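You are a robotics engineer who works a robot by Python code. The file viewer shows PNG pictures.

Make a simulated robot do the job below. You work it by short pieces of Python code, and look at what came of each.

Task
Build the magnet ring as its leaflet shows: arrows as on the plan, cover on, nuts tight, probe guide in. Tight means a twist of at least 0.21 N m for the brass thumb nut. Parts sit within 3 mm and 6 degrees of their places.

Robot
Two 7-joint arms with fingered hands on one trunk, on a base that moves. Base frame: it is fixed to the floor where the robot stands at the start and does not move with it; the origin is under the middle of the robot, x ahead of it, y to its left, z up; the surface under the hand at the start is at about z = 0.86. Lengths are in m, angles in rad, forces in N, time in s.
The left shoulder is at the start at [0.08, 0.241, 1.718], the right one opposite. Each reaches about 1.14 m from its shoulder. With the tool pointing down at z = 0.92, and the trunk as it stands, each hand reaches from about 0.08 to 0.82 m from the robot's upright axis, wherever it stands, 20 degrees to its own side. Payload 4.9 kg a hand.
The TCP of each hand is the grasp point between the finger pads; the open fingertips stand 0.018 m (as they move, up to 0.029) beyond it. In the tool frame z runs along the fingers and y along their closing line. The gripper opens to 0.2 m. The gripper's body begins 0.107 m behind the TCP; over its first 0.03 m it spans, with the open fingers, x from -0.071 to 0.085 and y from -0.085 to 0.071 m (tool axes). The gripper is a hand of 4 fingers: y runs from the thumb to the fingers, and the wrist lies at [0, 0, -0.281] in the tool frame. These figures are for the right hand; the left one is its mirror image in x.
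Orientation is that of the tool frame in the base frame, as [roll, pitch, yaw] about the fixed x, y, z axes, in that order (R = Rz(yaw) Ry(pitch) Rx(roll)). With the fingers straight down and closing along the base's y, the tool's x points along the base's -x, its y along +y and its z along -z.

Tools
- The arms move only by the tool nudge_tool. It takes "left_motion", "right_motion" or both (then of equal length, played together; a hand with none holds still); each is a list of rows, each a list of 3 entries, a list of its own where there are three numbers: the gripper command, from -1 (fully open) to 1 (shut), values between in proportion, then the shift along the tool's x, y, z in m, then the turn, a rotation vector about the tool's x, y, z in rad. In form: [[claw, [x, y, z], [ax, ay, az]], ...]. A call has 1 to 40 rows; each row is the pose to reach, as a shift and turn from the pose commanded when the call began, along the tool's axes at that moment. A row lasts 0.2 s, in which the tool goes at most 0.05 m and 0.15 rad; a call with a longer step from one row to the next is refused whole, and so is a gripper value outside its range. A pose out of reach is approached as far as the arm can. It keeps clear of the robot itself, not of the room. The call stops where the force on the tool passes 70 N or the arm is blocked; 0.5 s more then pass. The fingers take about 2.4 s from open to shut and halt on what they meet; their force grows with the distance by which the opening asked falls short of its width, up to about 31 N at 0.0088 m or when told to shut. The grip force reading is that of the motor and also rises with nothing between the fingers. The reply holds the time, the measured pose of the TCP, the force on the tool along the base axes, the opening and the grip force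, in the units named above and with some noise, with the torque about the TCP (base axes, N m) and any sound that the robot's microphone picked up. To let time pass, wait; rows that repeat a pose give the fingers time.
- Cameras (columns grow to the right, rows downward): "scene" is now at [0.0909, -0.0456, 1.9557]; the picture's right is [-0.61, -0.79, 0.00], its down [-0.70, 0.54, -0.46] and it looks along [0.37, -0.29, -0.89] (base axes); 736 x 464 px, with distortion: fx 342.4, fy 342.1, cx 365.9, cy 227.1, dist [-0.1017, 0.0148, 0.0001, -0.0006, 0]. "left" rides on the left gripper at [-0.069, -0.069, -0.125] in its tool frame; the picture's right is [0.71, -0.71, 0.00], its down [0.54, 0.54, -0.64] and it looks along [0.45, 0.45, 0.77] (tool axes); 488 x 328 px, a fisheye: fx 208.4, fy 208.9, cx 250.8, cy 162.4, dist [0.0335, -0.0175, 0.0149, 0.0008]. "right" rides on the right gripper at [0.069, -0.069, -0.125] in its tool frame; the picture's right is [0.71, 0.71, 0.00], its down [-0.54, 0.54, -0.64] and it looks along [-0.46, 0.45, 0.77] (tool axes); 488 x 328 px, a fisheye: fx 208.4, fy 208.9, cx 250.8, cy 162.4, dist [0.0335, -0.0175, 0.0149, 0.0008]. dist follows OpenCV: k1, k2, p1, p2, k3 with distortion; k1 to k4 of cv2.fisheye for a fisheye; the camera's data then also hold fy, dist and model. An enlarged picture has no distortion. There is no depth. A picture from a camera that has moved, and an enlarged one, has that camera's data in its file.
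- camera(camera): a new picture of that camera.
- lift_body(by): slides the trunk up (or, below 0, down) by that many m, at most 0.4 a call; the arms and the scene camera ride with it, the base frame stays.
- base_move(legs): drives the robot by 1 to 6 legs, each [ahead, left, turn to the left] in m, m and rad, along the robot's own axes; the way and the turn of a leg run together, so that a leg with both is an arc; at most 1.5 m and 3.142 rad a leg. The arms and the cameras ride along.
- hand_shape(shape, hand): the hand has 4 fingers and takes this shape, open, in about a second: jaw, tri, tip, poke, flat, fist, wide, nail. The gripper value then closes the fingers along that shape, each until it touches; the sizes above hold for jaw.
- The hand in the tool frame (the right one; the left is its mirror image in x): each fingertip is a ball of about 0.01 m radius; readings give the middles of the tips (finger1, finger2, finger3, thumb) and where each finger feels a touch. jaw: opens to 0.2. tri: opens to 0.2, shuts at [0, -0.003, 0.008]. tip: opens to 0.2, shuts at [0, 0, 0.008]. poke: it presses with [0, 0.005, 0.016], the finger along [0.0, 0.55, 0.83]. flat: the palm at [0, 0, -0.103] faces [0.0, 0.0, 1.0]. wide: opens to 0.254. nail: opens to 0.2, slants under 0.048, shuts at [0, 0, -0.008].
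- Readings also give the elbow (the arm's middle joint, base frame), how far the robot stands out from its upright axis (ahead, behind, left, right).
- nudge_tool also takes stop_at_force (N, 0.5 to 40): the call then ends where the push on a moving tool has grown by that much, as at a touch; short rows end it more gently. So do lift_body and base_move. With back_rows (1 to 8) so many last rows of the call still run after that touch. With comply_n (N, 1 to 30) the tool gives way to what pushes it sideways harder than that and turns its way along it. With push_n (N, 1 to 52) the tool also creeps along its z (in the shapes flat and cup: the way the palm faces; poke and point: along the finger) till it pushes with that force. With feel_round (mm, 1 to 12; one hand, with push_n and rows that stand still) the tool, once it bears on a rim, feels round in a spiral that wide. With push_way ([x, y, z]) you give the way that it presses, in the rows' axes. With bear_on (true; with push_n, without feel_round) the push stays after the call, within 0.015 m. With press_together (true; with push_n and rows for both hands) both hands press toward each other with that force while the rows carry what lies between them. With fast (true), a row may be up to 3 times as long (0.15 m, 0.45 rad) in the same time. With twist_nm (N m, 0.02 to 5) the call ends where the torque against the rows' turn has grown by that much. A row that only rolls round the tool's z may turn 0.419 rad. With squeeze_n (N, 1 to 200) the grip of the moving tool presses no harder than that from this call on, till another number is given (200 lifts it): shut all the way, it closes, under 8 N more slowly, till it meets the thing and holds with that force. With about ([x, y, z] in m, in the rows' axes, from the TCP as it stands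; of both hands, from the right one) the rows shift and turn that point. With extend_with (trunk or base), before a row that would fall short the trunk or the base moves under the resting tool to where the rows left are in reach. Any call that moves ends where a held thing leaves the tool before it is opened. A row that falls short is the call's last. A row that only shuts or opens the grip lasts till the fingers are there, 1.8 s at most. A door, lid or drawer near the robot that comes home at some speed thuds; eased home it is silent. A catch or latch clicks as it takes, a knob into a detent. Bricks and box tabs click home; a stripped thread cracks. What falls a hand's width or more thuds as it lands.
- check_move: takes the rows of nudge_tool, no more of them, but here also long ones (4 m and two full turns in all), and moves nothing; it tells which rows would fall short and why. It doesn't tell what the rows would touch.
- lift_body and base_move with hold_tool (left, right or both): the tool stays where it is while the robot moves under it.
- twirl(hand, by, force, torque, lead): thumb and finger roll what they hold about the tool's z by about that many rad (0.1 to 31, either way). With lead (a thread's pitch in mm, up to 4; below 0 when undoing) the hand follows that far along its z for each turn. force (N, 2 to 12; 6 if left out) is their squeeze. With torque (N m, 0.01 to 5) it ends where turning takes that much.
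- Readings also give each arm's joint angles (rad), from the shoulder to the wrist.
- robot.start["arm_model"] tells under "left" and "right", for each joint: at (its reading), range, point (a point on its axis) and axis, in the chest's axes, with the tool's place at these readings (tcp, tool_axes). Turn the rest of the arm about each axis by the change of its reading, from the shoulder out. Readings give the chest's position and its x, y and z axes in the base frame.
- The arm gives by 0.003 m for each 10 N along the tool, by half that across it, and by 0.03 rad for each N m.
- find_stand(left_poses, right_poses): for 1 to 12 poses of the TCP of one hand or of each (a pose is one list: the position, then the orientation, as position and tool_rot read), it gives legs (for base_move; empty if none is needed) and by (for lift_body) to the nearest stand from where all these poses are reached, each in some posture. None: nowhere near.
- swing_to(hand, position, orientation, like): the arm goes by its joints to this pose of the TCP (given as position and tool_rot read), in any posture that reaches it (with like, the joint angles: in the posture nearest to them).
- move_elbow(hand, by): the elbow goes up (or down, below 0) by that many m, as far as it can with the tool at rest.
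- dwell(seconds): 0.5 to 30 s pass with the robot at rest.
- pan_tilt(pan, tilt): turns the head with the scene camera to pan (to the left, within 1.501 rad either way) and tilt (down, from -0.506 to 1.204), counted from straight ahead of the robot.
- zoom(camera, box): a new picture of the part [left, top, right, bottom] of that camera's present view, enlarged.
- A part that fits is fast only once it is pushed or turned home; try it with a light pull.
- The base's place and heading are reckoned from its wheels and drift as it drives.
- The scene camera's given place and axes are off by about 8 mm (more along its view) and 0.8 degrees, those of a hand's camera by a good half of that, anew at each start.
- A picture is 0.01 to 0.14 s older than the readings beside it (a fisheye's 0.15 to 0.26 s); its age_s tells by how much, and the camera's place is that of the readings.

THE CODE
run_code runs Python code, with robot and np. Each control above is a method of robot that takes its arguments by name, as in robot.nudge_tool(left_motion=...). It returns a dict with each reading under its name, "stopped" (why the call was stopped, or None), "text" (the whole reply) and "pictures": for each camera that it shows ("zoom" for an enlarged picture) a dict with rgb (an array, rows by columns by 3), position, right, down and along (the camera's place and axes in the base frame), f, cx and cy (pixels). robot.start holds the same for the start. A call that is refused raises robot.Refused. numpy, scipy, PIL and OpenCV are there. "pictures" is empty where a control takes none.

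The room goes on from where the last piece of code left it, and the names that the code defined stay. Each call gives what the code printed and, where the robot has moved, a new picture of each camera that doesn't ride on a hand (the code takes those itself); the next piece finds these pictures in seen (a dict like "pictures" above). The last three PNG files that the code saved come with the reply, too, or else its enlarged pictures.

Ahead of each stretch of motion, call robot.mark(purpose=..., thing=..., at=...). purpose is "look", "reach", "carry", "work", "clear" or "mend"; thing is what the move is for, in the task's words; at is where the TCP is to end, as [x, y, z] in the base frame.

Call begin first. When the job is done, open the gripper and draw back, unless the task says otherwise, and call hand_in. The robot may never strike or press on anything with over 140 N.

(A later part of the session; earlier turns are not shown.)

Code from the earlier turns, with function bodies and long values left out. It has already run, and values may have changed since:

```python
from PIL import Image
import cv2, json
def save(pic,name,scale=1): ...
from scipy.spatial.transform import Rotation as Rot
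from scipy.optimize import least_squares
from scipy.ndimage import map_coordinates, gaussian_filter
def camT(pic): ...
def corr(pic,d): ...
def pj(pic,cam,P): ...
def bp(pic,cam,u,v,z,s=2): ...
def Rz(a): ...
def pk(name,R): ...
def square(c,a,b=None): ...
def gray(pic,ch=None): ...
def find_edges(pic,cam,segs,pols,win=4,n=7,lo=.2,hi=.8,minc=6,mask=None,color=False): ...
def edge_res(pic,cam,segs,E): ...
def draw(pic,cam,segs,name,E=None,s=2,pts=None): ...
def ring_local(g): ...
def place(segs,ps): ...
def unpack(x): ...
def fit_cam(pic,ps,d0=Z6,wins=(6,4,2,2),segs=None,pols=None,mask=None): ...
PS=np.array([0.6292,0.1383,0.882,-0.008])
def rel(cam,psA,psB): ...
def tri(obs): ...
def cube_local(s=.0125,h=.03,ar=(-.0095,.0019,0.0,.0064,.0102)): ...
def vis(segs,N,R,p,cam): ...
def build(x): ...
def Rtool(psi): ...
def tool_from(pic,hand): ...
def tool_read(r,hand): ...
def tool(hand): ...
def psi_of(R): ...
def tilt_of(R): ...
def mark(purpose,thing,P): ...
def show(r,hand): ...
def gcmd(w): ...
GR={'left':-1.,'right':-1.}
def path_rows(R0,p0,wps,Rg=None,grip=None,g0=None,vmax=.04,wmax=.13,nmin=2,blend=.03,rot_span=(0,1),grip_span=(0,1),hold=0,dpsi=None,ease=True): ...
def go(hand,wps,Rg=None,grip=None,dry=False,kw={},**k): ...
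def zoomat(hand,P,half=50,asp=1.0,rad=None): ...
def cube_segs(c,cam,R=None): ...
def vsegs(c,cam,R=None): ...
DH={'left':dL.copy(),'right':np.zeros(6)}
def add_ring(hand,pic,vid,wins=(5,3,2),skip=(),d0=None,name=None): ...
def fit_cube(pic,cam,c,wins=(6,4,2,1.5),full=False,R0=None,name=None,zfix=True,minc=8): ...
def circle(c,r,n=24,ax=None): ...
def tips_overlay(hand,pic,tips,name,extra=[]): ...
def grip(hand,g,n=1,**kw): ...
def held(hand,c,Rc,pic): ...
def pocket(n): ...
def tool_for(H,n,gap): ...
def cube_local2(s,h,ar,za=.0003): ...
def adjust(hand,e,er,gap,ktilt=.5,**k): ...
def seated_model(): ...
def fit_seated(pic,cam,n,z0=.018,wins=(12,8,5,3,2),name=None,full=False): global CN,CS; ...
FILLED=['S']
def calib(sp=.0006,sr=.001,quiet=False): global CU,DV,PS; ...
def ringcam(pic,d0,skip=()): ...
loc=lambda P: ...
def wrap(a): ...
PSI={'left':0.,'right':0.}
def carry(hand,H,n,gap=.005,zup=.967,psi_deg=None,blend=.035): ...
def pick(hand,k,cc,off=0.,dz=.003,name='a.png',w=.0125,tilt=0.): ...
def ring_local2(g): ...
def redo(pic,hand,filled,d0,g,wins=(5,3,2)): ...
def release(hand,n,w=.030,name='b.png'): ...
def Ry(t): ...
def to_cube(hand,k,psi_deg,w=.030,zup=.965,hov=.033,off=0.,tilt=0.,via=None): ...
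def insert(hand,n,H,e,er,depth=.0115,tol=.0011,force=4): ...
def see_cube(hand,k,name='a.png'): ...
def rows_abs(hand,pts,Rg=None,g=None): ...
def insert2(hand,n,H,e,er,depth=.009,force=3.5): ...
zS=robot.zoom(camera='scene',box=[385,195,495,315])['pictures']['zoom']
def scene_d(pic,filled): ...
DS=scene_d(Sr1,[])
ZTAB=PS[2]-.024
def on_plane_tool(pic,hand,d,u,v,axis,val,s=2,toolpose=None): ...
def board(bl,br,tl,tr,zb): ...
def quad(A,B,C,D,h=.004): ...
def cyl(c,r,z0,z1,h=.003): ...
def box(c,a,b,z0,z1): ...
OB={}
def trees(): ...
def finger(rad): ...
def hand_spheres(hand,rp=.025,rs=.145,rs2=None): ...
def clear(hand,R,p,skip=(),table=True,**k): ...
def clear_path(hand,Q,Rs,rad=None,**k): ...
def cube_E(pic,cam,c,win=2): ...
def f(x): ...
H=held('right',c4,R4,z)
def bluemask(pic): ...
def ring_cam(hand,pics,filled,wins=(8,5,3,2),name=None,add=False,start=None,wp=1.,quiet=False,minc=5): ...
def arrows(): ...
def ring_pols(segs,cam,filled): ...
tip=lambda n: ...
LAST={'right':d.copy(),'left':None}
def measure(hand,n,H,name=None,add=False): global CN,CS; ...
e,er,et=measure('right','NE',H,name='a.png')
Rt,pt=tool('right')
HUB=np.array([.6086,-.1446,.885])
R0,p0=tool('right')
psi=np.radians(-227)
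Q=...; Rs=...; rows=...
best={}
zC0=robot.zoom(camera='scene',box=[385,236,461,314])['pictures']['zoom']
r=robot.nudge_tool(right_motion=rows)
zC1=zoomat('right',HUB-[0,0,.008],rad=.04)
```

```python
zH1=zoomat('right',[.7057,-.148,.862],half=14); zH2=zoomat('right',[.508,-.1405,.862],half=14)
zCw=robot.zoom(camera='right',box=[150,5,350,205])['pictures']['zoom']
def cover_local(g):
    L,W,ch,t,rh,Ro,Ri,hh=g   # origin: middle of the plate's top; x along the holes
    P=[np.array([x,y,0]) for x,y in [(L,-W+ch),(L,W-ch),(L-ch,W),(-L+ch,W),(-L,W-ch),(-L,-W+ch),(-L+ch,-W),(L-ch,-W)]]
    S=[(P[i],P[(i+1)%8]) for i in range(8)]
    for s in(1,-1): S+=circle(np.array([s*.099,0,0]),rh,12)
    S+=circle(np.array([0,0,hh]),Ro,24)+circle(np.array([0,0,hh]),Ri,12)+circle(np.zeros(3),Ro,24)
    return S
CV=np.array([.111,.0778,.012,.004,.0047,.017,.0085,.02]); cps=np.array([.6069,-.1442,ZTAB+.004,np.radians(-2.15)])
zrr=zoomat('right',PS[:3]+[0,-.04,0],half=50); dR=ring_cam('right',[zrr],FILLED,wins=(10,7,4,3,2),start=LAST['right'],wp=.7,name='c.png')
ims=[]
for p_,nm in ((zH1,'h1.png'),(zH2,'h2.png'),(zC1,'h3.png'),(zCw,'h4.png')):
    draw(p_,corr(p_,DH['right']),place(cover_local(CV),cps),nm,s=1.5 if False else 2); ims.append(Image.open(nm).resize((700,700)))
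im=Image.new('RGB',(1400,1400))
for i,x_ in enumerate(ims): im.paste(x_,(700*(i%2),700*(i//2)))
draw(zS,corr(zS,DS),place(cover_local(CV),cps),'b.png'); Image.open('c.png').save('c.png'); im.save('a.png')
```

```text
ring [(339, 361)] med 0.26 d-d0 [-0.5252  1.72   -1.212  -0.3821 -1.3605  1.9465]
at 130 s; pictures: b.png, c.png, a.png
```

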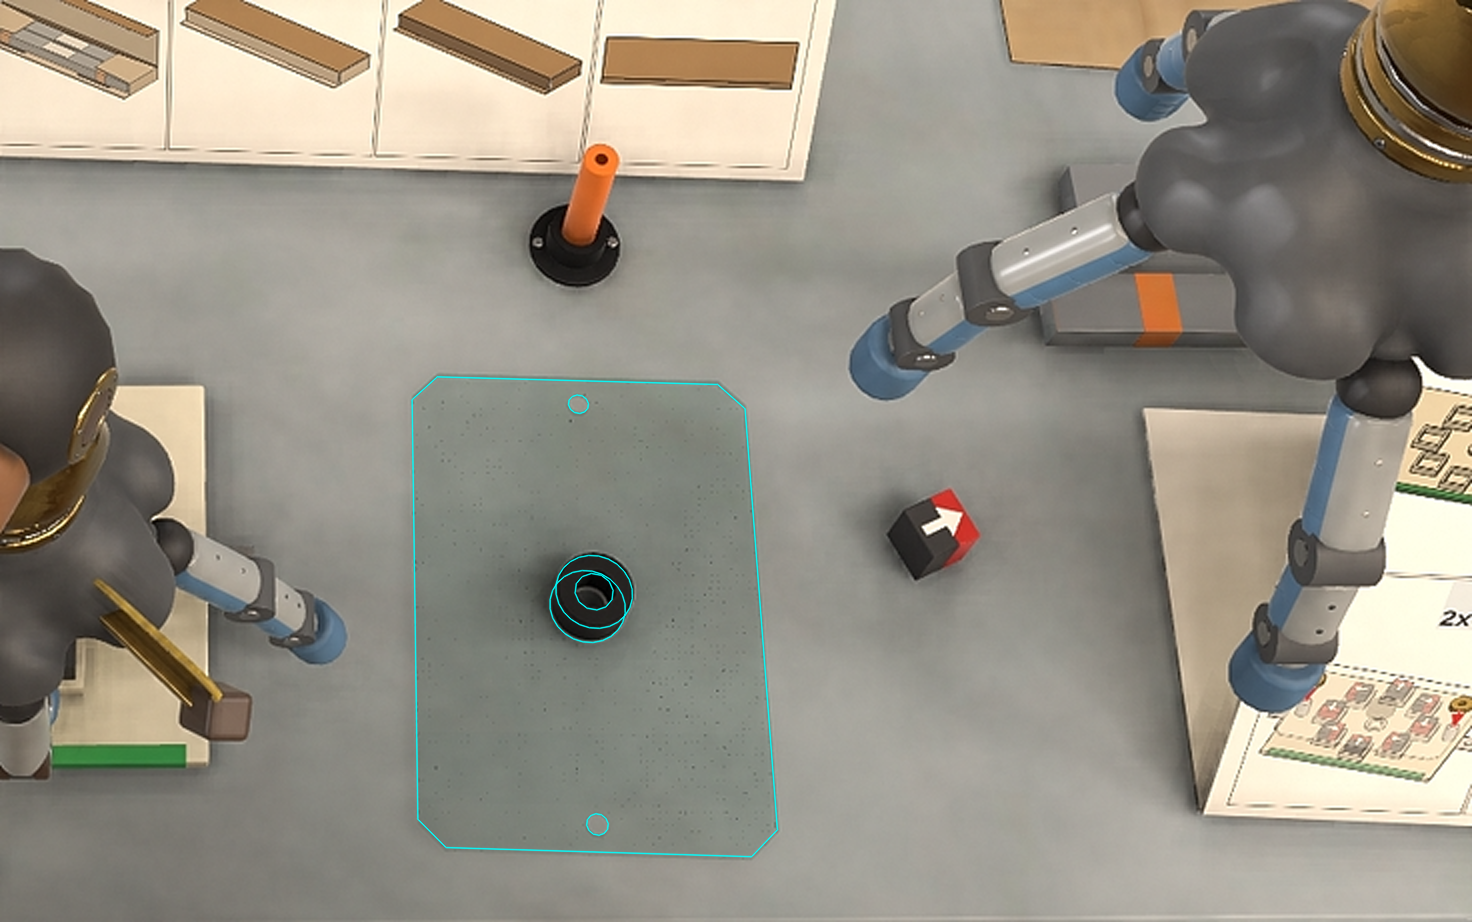

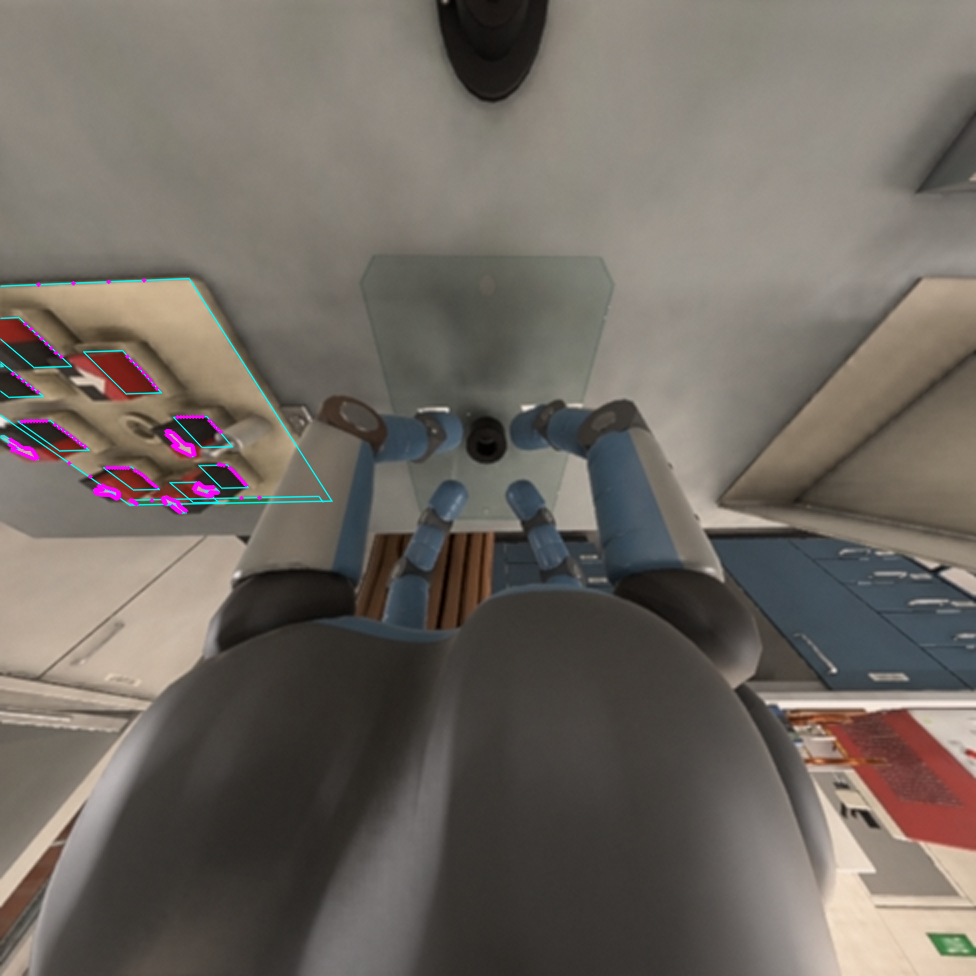

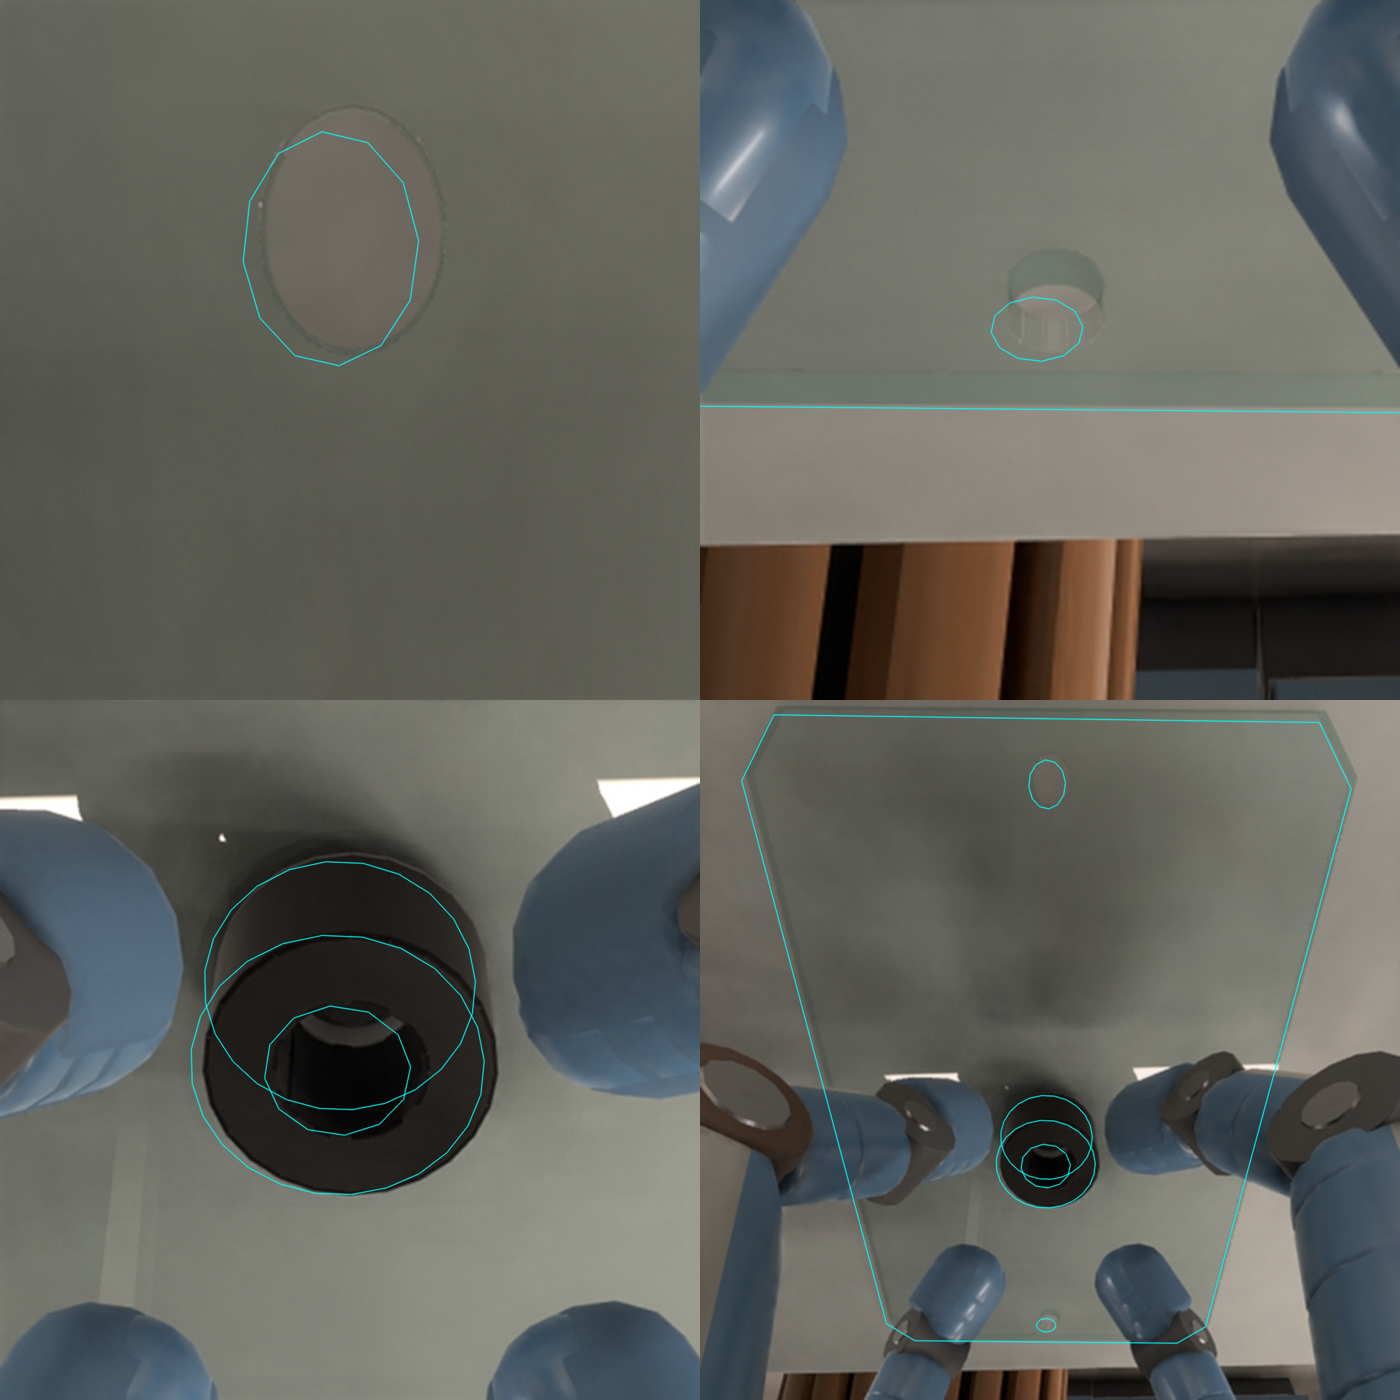

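```python
Rt,pt=tool('right')
r=go('right',[[.6076,-.1457,.905],[.6076,-.1457,.8862]],Rtool(np.radians(-227.0)),vmax=.012,blend=.005,kw=dict(stop_at_force=4))
if not r['stopped']:
    r=grip('right',gcmd(.02),n=2)
def cover_pics(cps):
    R=Rz(cps[3]); cam=tool('right')[1]+tool('right')[0]@np.array([.069,-.069,0]); a=R@np.array([.099,0,0]); 
    if a@(cam-cps[:3])<0: a=-a
    return [zoomat('right',cps[:3]+a,half=16),zoomat('right',cps[:3]-a,half=14),zoomat('right',cps[:3]+[0,0,.012],rad=.035),robot.zoom(camera='right',box=[130,5,370,235])['pictures']['zoom']]
def mosaic(pics,d,segs,name):
    im=Image.new('RGB',(1400,1400))
    for i,p_ in enumerate(pics):
        draw(p_,corr(p_,d),segs,'tmp.jpg'); im.paste(Image.open('tmp.jpg').resize((700,700)),(700*(i%2),700*(i//2)))
    im.save(name)
cps=np.array([.6076,-.1457,ZTAB+.005,np.radians(-2.1)]); CV[4]=.0049
CP=cover_pics(cps); mosaic(CP,DH['right'],place(cover_local(CV),cps),'a.png')
```

```text
t 132.0 stopped: None | p [ 0.6073 -0.144   0.8864] psi 132.73 F [-0.1819 -0.7595 -0.5   ] M [-0.0039  0.022   0.03  ] w 0.0524 gf 0.1
    right_fingertips: [[0.0355, -0.0002, 0.0083], [0.0005, 0.0354, 0.0079], [-0.0345, -0.0007, 0.0086], [0.0003, -0.0365, 0.0075]]
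    right_joint angles: [-1.098, -0.194, 0.784, 1.55, 0.14, -1.405, 2.69]
    right joints allow a turn about the tool's z of: [0.349, -6.109]
    cam-tcp [ 0.6075 -0.1449  0.8867] psi 132.83 tilt [ 0.002  -0.0041  0.    ] rows 5
t 133.3 stopped: None | p [ 0.6079 -0.1442  0.8862] psi 132.73 F [ 0.402  0.799 -0.2  ] M [ 0.006 -0.008  0.   ] w 0.0322 gf 21.5
    right_fingertips: [[0.0239, -0.0003, 0.0072], [0.0005, 0.0241, 0.007], [-0.0223, 0.0006, 0.0068], [0.0001, -0.0231, 0.0068]]
    right_touch: [[0.0176, 0.0003, 0.0069], [0.0007, 0.0167, 0.0069], [-0.0157, 0.0, 0.0068], [0.0011, -0.0171, 0.0068]]
    right_joint angles: [-1.098, -0.194, 0.784, 1.548, 0.138, -1.403, 2.691]
    right joints allow a turn about the tool's z of: [0.349, -6.109]
at 133 s; pictures: scene, a.png
```

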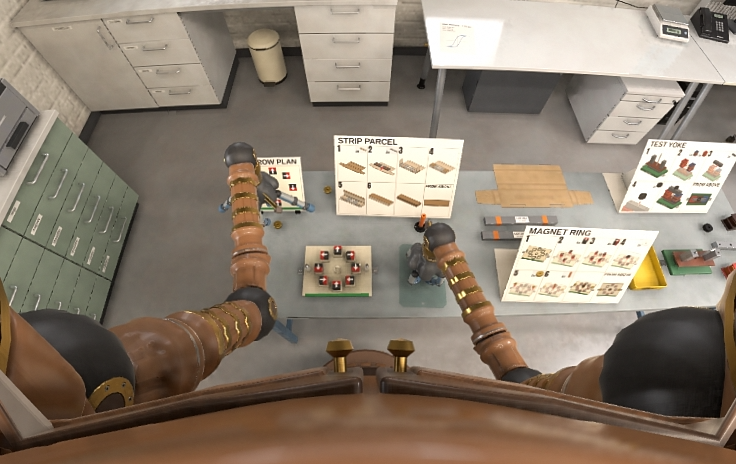

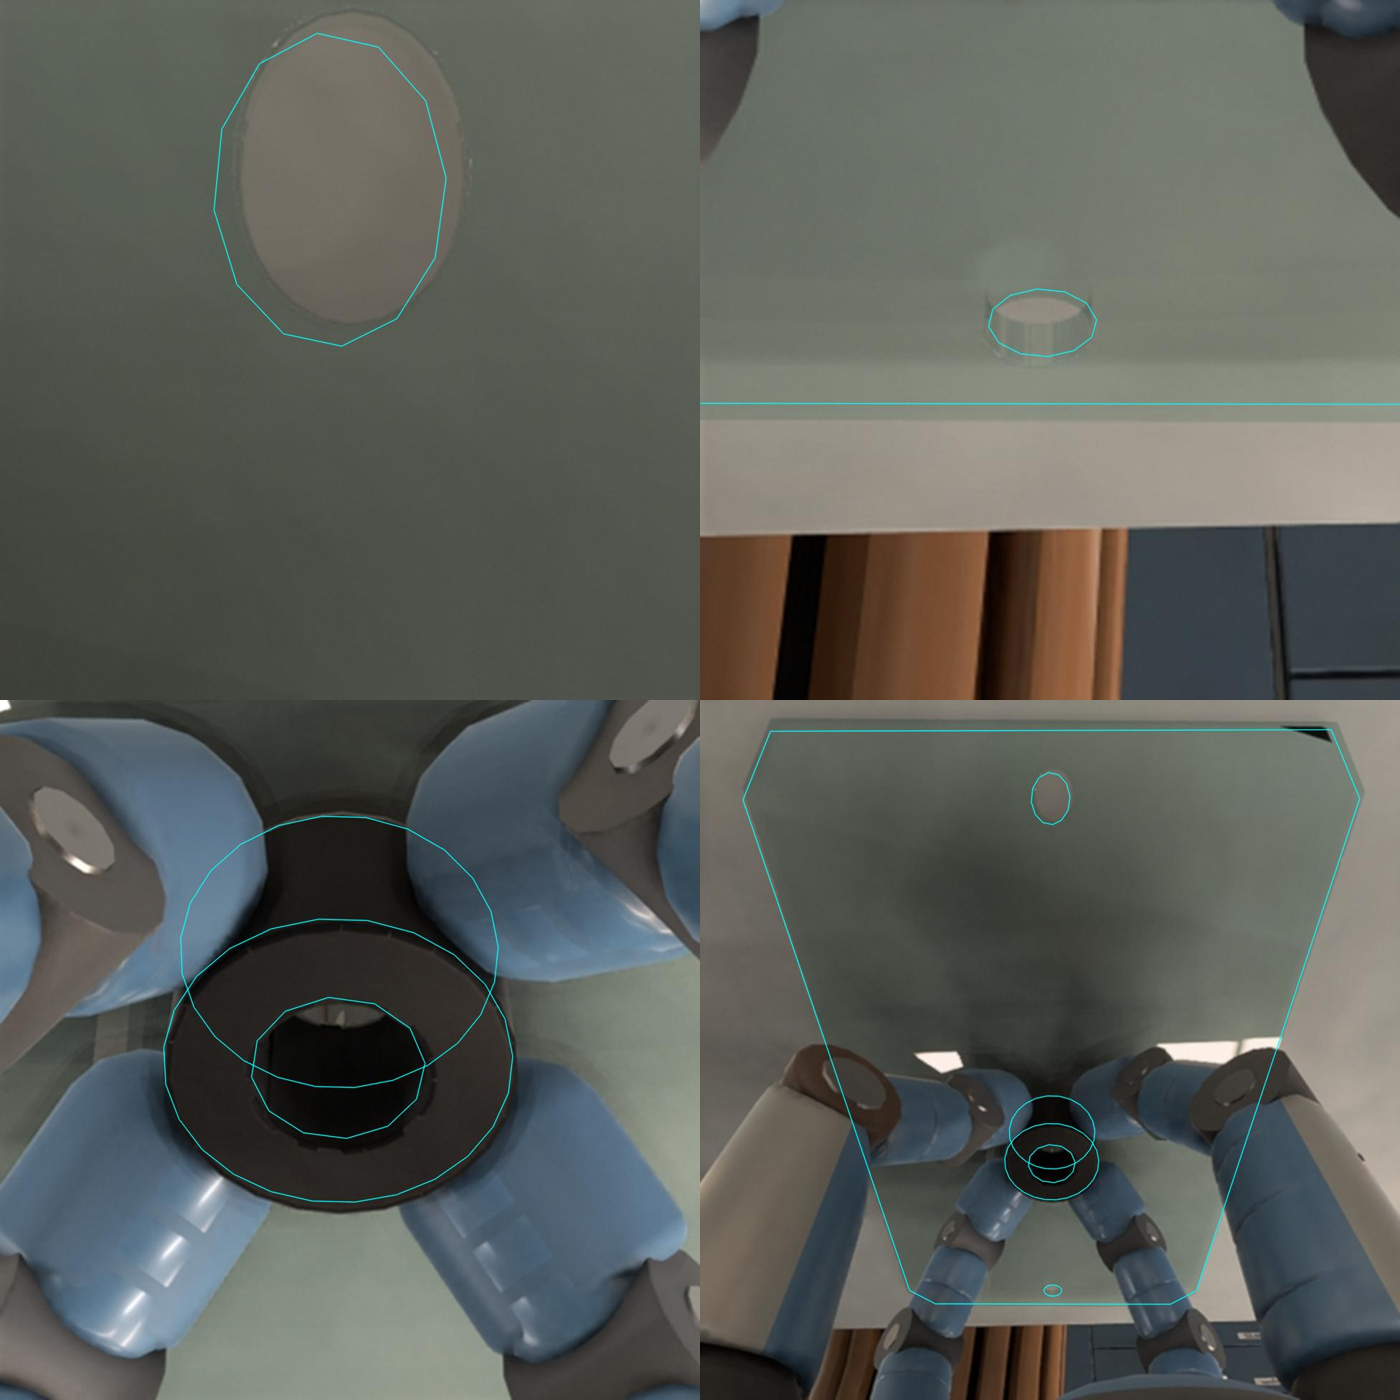

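```python
def green(pic,k=10):
    a=gaussian_filter(np.asarray(pic['rgb']).astype(float),(1,1,0)); g_=128+k*(a[...,1]-a[...,0])*100/np.maximum(a.mean(2),30)
    q_=dict(pic); q_['rgb']=np.clip(np.dstack([g_]*3),0,255); return q_
def xf(segs,R,p): S=np.array(segs); return list(zip(S[:,0]@R.T+p,S[:,1]@R.T+p))
def cover_local(g):
    L,W,ch,t,rh,Ro,Ri,hh=g
    P=[np.array([x,y,0]) for x,y in [(L,-W+ch),(L,W-ch),(L-ch,W),(-L+ch,W),(-L,W-ch),(-L,-W+ch),(-L+ch,-W),(L-ch,-W)]]
    S=[(P[i],P[(i+1)%8]) for i in range(8)]
    for s in(1,-1): S+=circle(np.array([s*.099,0,0]),rh,24)
    S+=circle(np.array([0,0,hh]),Ro,24)
    for s in(1,-1): S+=circle(np.array([s*.099,0,-t]),rh,24)
    return S
def cover_edges(pics,cam,S,win):
    Es=[]
    for j,p_ in enumerate(pics):
        pol=[None]*len(S); mid=np.array([(A+B)/2 for A,B in S]); 
        if j==3: pol[:8]=[-1]*8; Es.append(find_edges(green(p_),cam,S,pol,win=win,n=25,lo=.04,hi=.96,minc=6,mask=cv2.dilate(bluemask(p_).astype(np.uint8),np.ones((9,9)))>0)); continue
        if j==2:
            c=mid[56:80].mean(0); w=(c-cam[1])[:2]; w/=np.linalg.norm(w)
            for i in range(56,80):
                if (mid[i]-c)[:2]@w>.012: pol[i]=1
            Es.append(find_edges(p_,cam,S,pol,win=win*3,n=3,minc=4)); continue
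        for a,b in ((8,80),(32,104)):
            c=mid[a:a+24].mean(0); w=(c-cam[1])[:2]; far=np.linalg.norm(w)>.05
            if far!=(j==1): continue
            w/=np.linalg.norm(w)
            for i in range(24):
                s=(mid[a+i]-c)[:2]@w/.005
                if not far: pol[b+i]=1
                elif s<-.6: pol[a+i]=1
                elif s>.6: pol[b+i]=1
        Es.append(find_edges(green(p_),cam,S,pol,win=win*4,n=2,minc=3))
    return Es
def fit_cover(pics,d,R,p,g,free=False,wins=(6,4,2,1.5),use=(0,1,2,3)):
    cam=corr(pics[0],d); x=np.r_[np.zeros(6),g]
    mk=lambda x:xf(cover_local(x[6:]),Rot.from_rotvec(x[3:6]).as_matrix()@R,p+x[:3])
    for win in wins:
        Es=cover_edges(pics,cam,mk(x),win); wt=[.35,.35,.5,1]
        f=lambda x:np.concatenate([edge_res(pics[j],cam,mk(x),Es[j])*wt[j] for j in use if len(Es[j])]+[x[:3]*100,x[3:6]*20,(x[6:]-g)*(300 if free else 1e6)])
        s_=least_squares(f,x,loss='cauchy',f_scale=max(.4,win/5),x_scale=1e-3,max_nfev=25); x=s_.x
    print('cover',[len(E) for E in Es],'med',[np.median(np.abs(edge_res(pics[j],cam,mk(x),Es[j]))).round(2) if len(Es[j]) else None for j in range(4)],'dx',x[:6]*1e3)
    return Rot.from_rotvec(x[3:6]).as_matrix()@R,p+x[:3],x[6:]
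CV=np.array([.112,.0785,.012,.005,.0048,.017,.0085,.02])
Rc,pc,CV=fit_cover(CP,DH['right'],Rz(np.radians(-2.3)),np.array([.608,-.146,ZTAB+.0065]),CV,free=True); print(CV*1e3,pc,Rc[:,2],np.degrees(np.arctan2(Rc[1,0],Rc[0,0])))
mosaic(CP,DH['right'],xf(cover_local(CV),Rc,pc),'a.png')
Rt,pt=tool_from(CP[0],'right'); HC=(Rt.T@Rc,Rt.T@(pc-pt)); print(HC[1]*1e3)
```

```text
cover [48, 28, 17, 123] med [np.float64(0.25), np.float64(0.19), np.float64(0.27), np.float64(0.05)] dx [ 0.5145 -0.0192 -0.4779  3.8854  6.3207 -3.3245]
[111.6347  77.4149  11.8457   4.6661   4.9684  16.9718   8.5     21.9055] [ 0.6085 -0.146   0.8648] [ 0.0063 -0.0039  1.    ] -2.489809229359989
[ 0.5952  1.0963 21.3632]
at 133 s; pictures: a.png
```

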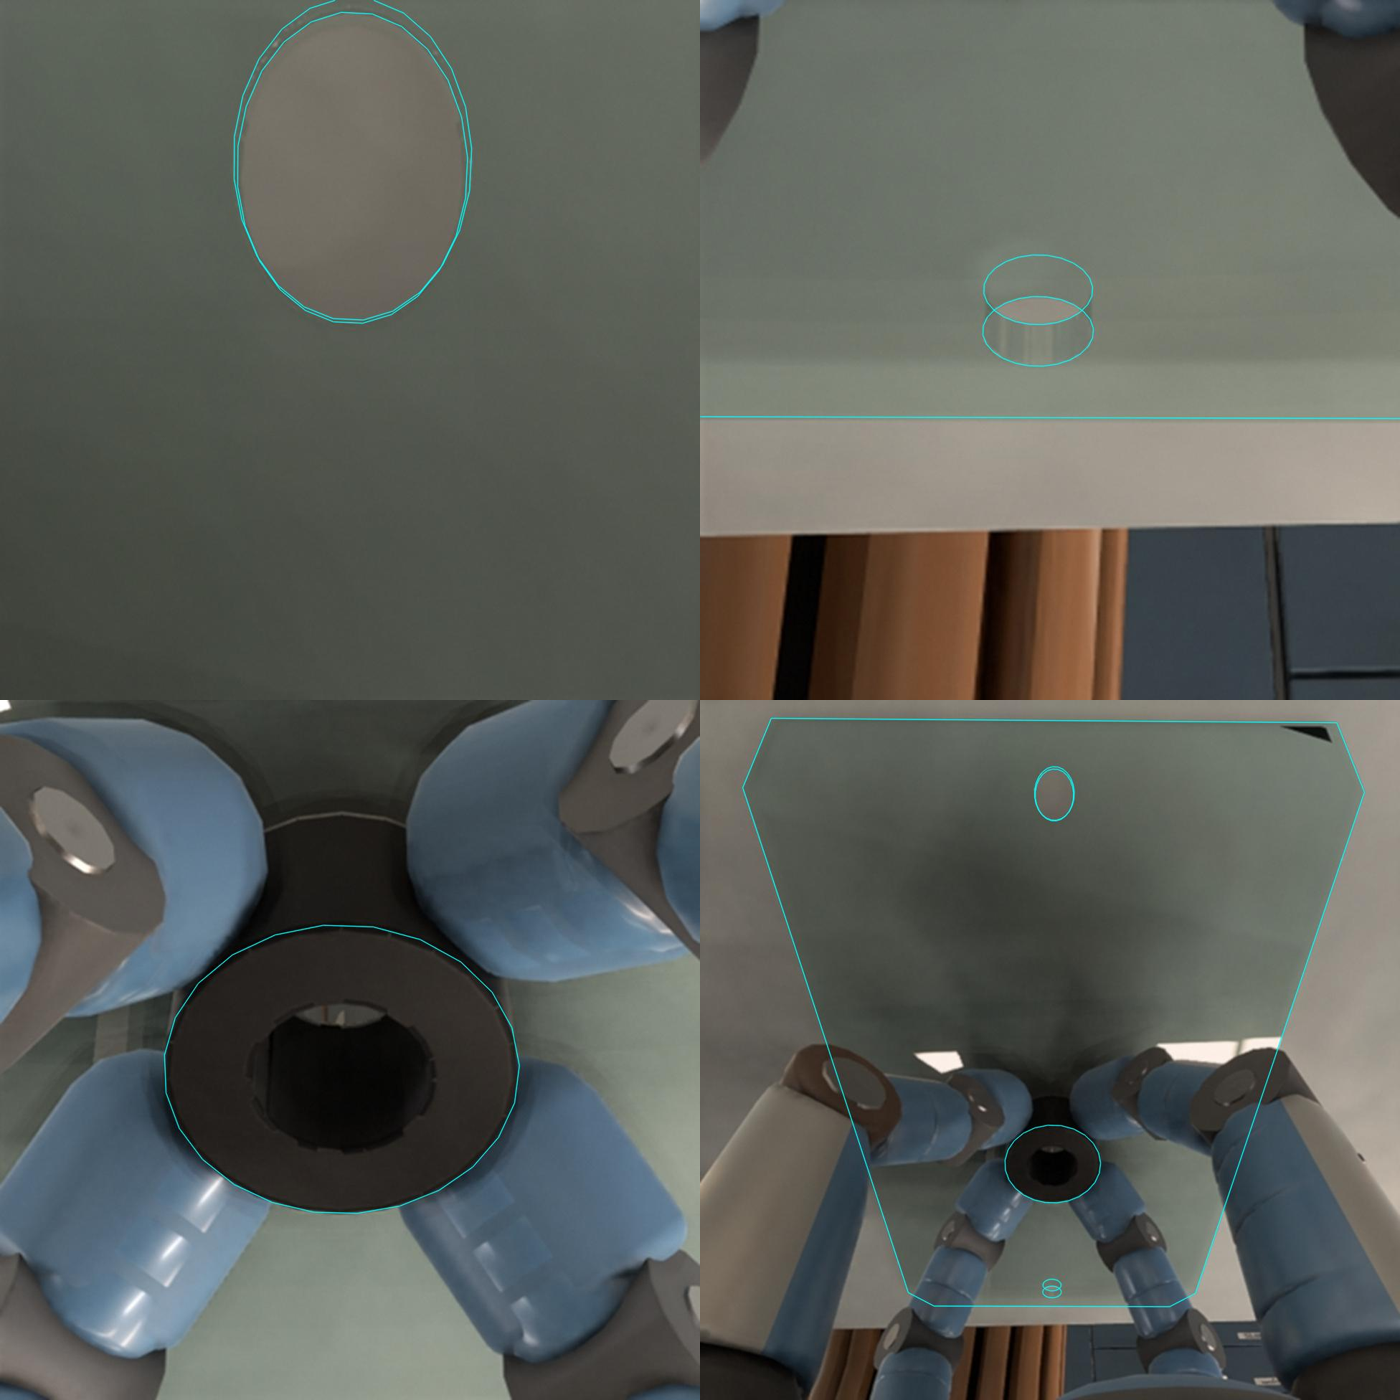

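```python
def cover_tool(HC,gap):
    Rc=Rz(PS[3]+np.pi/2); pc=PS[:3]+[0,0,.036+gap+.005]; Rt=Rc@HC[0].T; return Rt,pc-Rt@HC[1]
Rg,pg=cover_tool(HC,.006); Rt,pt=tool('right'); print(pg,np.degrees(psi_of(Rg)),tilt_of(Rg))
mark('carry','cover',cover_tool(HC,-.0175)[1])
r=go('right',[np.r_[pt[:2],.985],np.r_[pg[:2],.985],pg],Rg,1.0,blend=.04,vmax=.032,wmax=.13,rot_span=(.17,.88),grip_span=(0,.05),hold=3); PSI['right']=np.radians(-134.5)
def ring_under(hand,start):
    pw=robot.zoom(camera=hand,box=[130,5,370,235])['pictures']['zoom']
    p2=zoomat(hand,PS[:3]+[0,.035,.01],rad=.06)
    return ring_cam(hand,[pw,p2],FILLED,wins=(6,4,3,2),start=start,wp=.6,name='b.png',minc=4)
def measure_cover(start):
    global HC
    d=ring_under('right',start)
    Rt,pt=tool('right'); pc=pt+Rt@HC[1]; Rc=Rt@HC[0]
    pics=cover_pics(np.r_[pc,np.arctan2(Rc[1,0],Rc[0,0])]); c0=corr(pics[0],DH['right']); cam=corr(pics[0],d); Q=cam[0]@c0[0].T
    pc=Q@(pc-c0[1])+cam[1]; Rc=Q@Rc
    Rc2,pc2,_=fit_cover(pics,d,Rc,pc,CV,wins=(4,2,1.5))
    studs=[s_ for sg in(1,-1) for s_ in place(circle(np.array([0,sg*.099,.036]),.0033),PS)]
    mosaic(pics,d,xf(cover_local(CV),Rc2,pc2)+studs,'a.png')
    for nm,R_,p_ in (('pred',Rc,pc),('fit',Rc2,pc2)):
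        print(nm,[((p_+R_@np.array([sg*.099,0,-.005]))-(PS[:3]+Rz(PS[3])@np.array([0,sg*.099,.036])))*1e3 for sg in(1,-1)],'rot',np.degrees(Rot.from_matrix(R_@Rz(PS[3]+np.pi/2).T).as_rotvec()))
    return d,Rc2,pc2,Rc,pc
d,Rc2,pc2,Rc1,pc1=measure_cover(DH['right']+np.array([-.001,0,-.001,0,0,0]))
```

```text
[0.6237 0.1424 0.9511] -134.7602348387007 [0.0111 0.     0.    ]
t 138.9 stopped: None | p [0.6227 0.1435 0.9489] psi -134.85 F [ 0.1005  0.1997 -3.2   ] M [-0.0039  0.022  -0.02  ] w 0.0333 gf 31.6
    right_fingertips: [[0.0239, -0.0003, 0.0072], [0.0005, 0.0241, 0.007], [-0.0223, 0.0, 0.0064], [0.0002, -0.0231, 0.0058]]
    right_touch: [[0.0177, 0.0001, 0.0069], [0.0007, 0.0175, 0.0068], [-0.0159, 0.0004, 0.0067], [0.0015, -0.0165, 0.0057]]
    right_joint angles: [-1.309, 0.202, 0.754, 1.389, -0.133, -1.532, 1.349]
    right joints allow a turn about the tool's z of: [1.745, -4.363]
    cam-tcp [0.6241 0.1441 0.9499] psi -134.88 tilt [0.0061 0.0027 0.    ] rows 25
ring [(342, 355), (235, 246)] med 0.14 d-d0 [-1.8474 -0.4004 -0.8573 -0.626  -0.1469  1.1256]
cover [42, 28, 15, 140] med [np.float64(0.57), np.float64(0.2), np.float64(0.28), np.float64(0.12)] dx [ 0.2619  0.0692  0.4842  4.4322 26.0427 19.0688]
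pred [array([-1.2433,  2.3218,  4.6897]), array([-1.8568,  2.3265,  5.7947])] rot [-0.3194  0.1173 -0.1779]
fit [array([-3.0076,  2.4031,  5.6284]), array([0.1716, 2.4251, 5.8281])] rot [-0.0689  1.6067  0.9191]
at 139 s; pictures: scene, b.png, a.png
```

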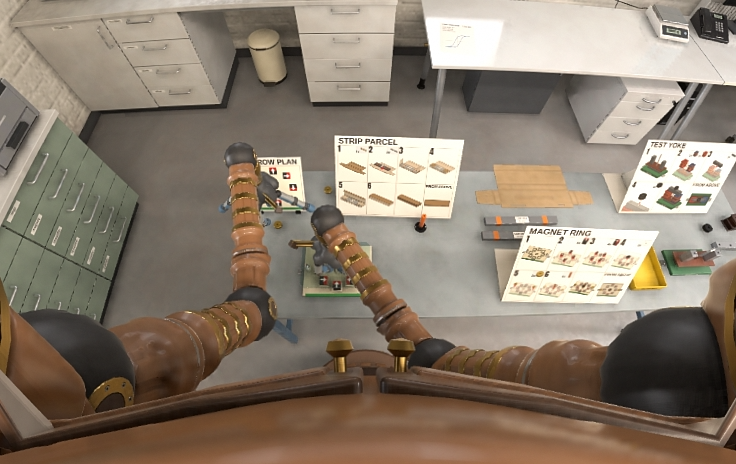

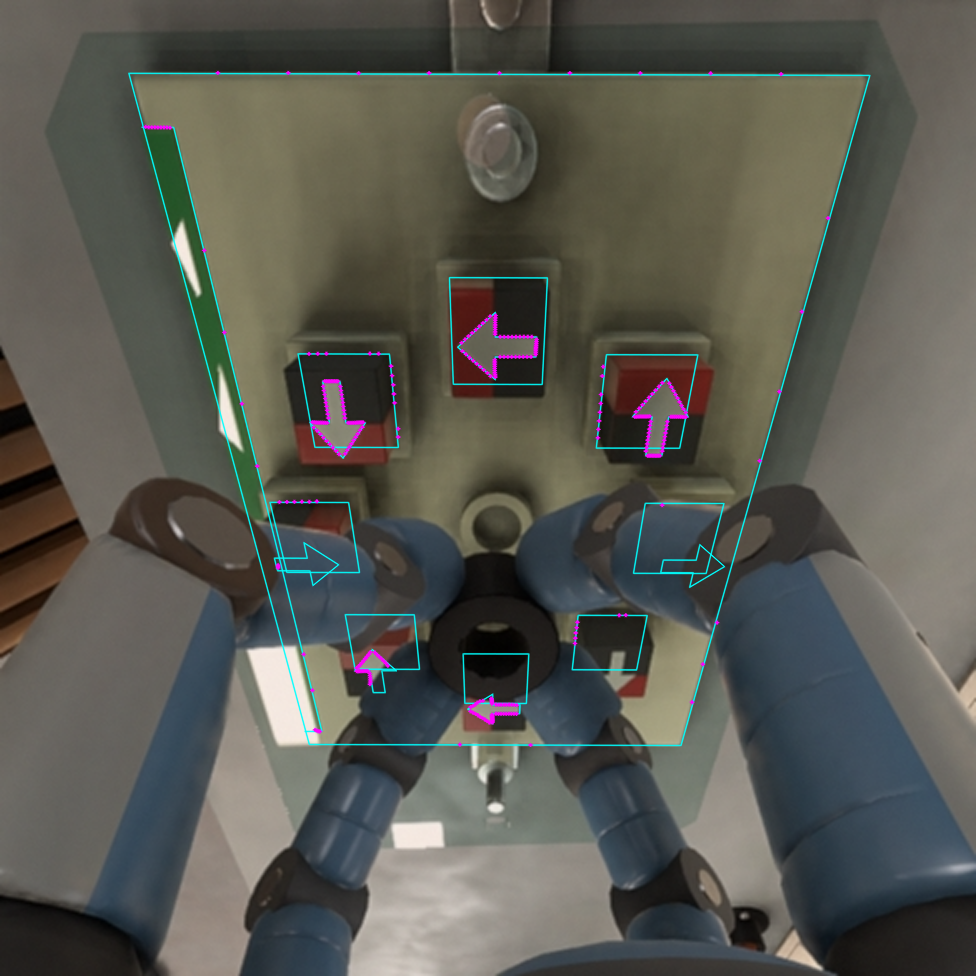

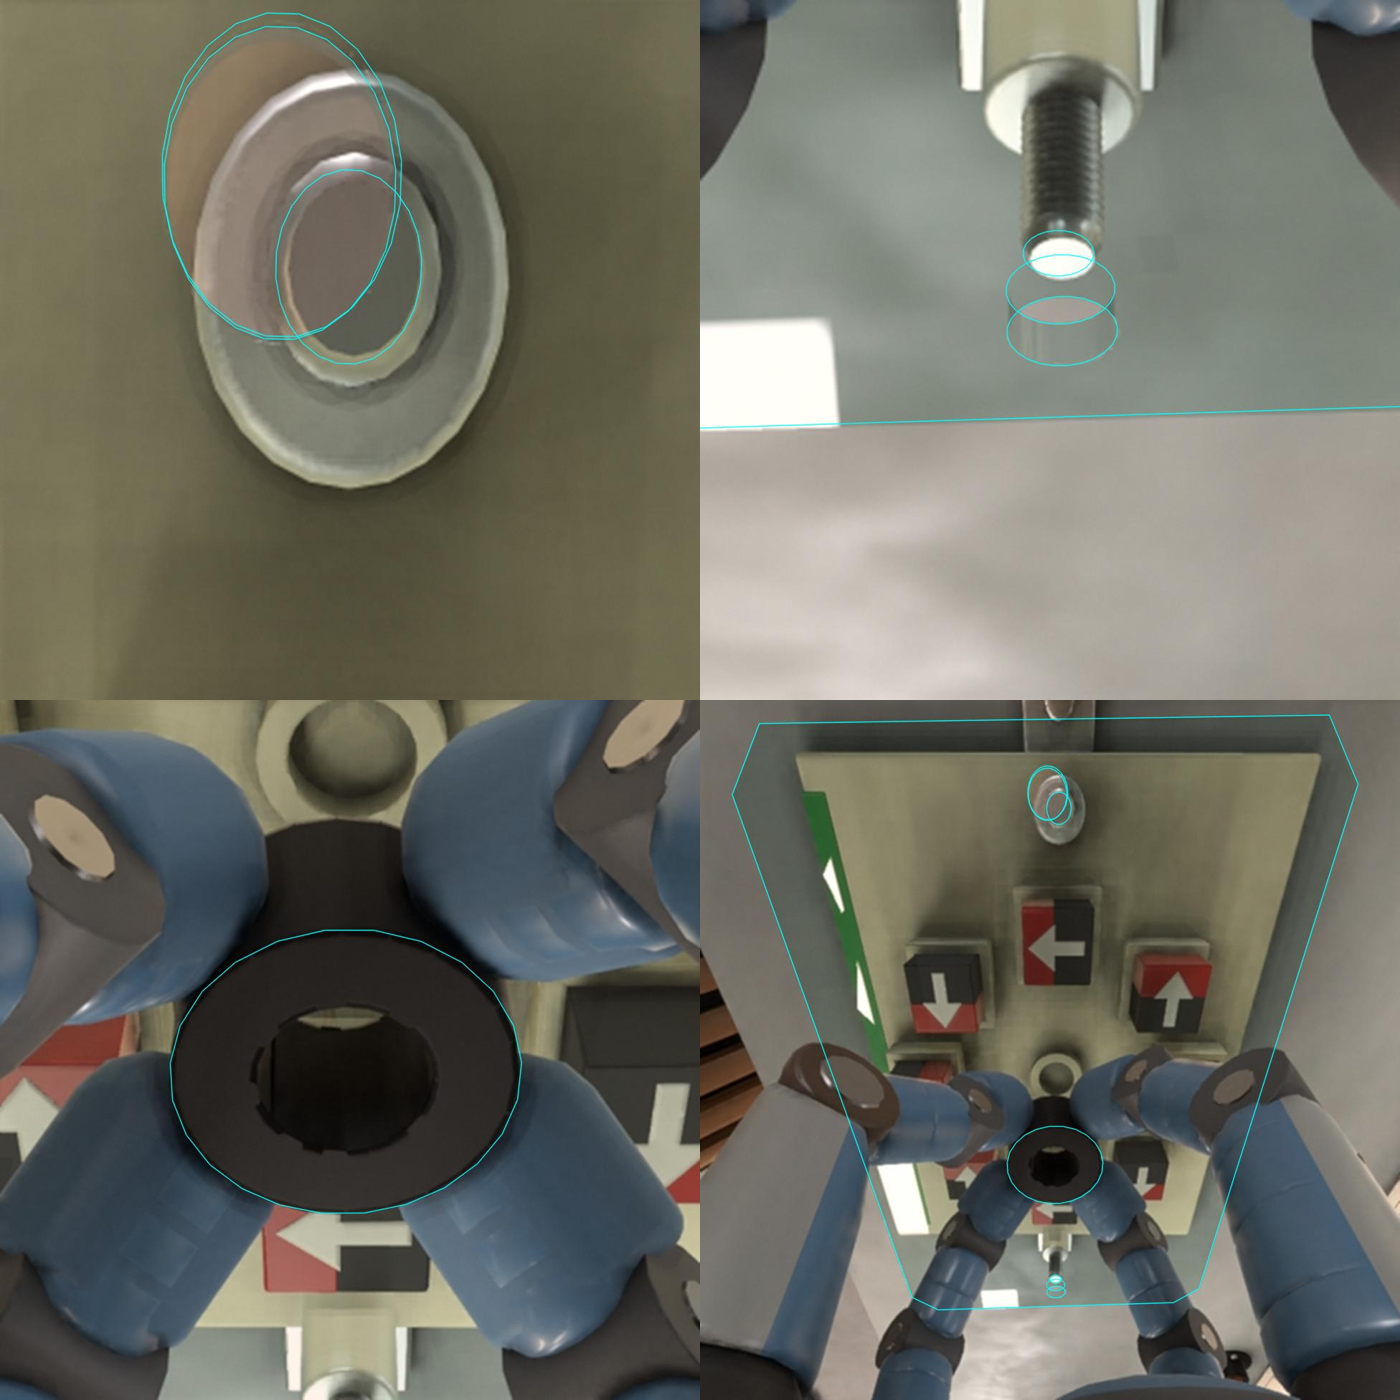

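```python
def cover_adjust(d,Rc2,pc2,gap,gain=(1,1),krot=1.):
    Rt,pt=tool('right'); pic=robot.camera(camera='right')['pictures']['right']; c0=corr(pic,DH['right']); cam=corr(pic,d); Q=c0[0]@cam[0].T
    pcn=Q@(pc2-cam[1])+c0[1]; Rcn=Q@Rc2; global HC; HC=(Rt.T@Rcn,Rt.T@(pcn-pt))
    er=Rot.from_matrix(Rc2@Rz(PS[3]+np.pi/2).T).as_rotvec(); e=pc2-(PS[:3]+[0,0,.041+gap]); e[:2]*=gain
    Rr=Rot.from_rotvec(-er*krot).as_matrix(); return pcn-e+Rr@(pt-pcn),Rr@Rt
pg,Rg=cover_adjust(d,Rc2,pc2,.003,gain=(1,.65))
r=go('right',[pg],Rg,nmin=2,hold=3)
d,Rc2,pc2,Rc1,pc1=measure_cover(d)
```

```text
t 140.0 stopped: None | p [0.6237 0.1421 0.9473] psi -135.71 F [ 0.5203  0.1387 -2.5   ] M [-0.03   -0.0099  0.02  ] w 0.0334 gf 30.9
    right_fingertips: [[0.0239, -0.0003, 0.0072], [0.0005, 0.0241, 0.007], [-0.0223, 0.0, 0.0064], [0.0002, -0.0231, 0.0058]]
    right_touch: [[0.0176, 0.0008, 0.0076], [0.001, 0.0171, 0.0064], [-0.0164, 0.0001, 0.0065], [0.0005, -0.0168, 0.0054]]
    right_joint angles: [-1.325, 0.183, 0.749, 1.401, -0.138, -1.511, 1.382]
    right joints allow a turn about the tool's z of: [2.269, -4.363]
    cam-tcp [0.6224 0.1423 0.9486] psi -135.60 tilt [ 0.0037 -0.0271 -0.0002] rows 5
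ring [(340, 351), (231, 239)] med 0.14 d-d0 [-0.1244 -1.3641 -0.2607 -1.0428 -1.3613  1.0974]
cover [41, 28, 16, 137] med [np.float64(0.49), np.float64(0.14), np.float64(0.46), np.float64(0.2)] dx [-0.0431 -0.0035 -0.0115  1.9952 -2.5587 -3.6709]
pred [array([-1.0963,  0.8094,  2.9909]), array([-0.6257,  0.811 ,  3.766 ])] rot [-0.2243 -0.0375  0.1362]
fit [array([-0.7625,  0.8163,  3.1771]), array([-1.0202,  0.8171,  3.5569])] rot [-0.1102 -0.1838 -0.0744]
at 140 s; pictures: scene, b.png, a.png
```

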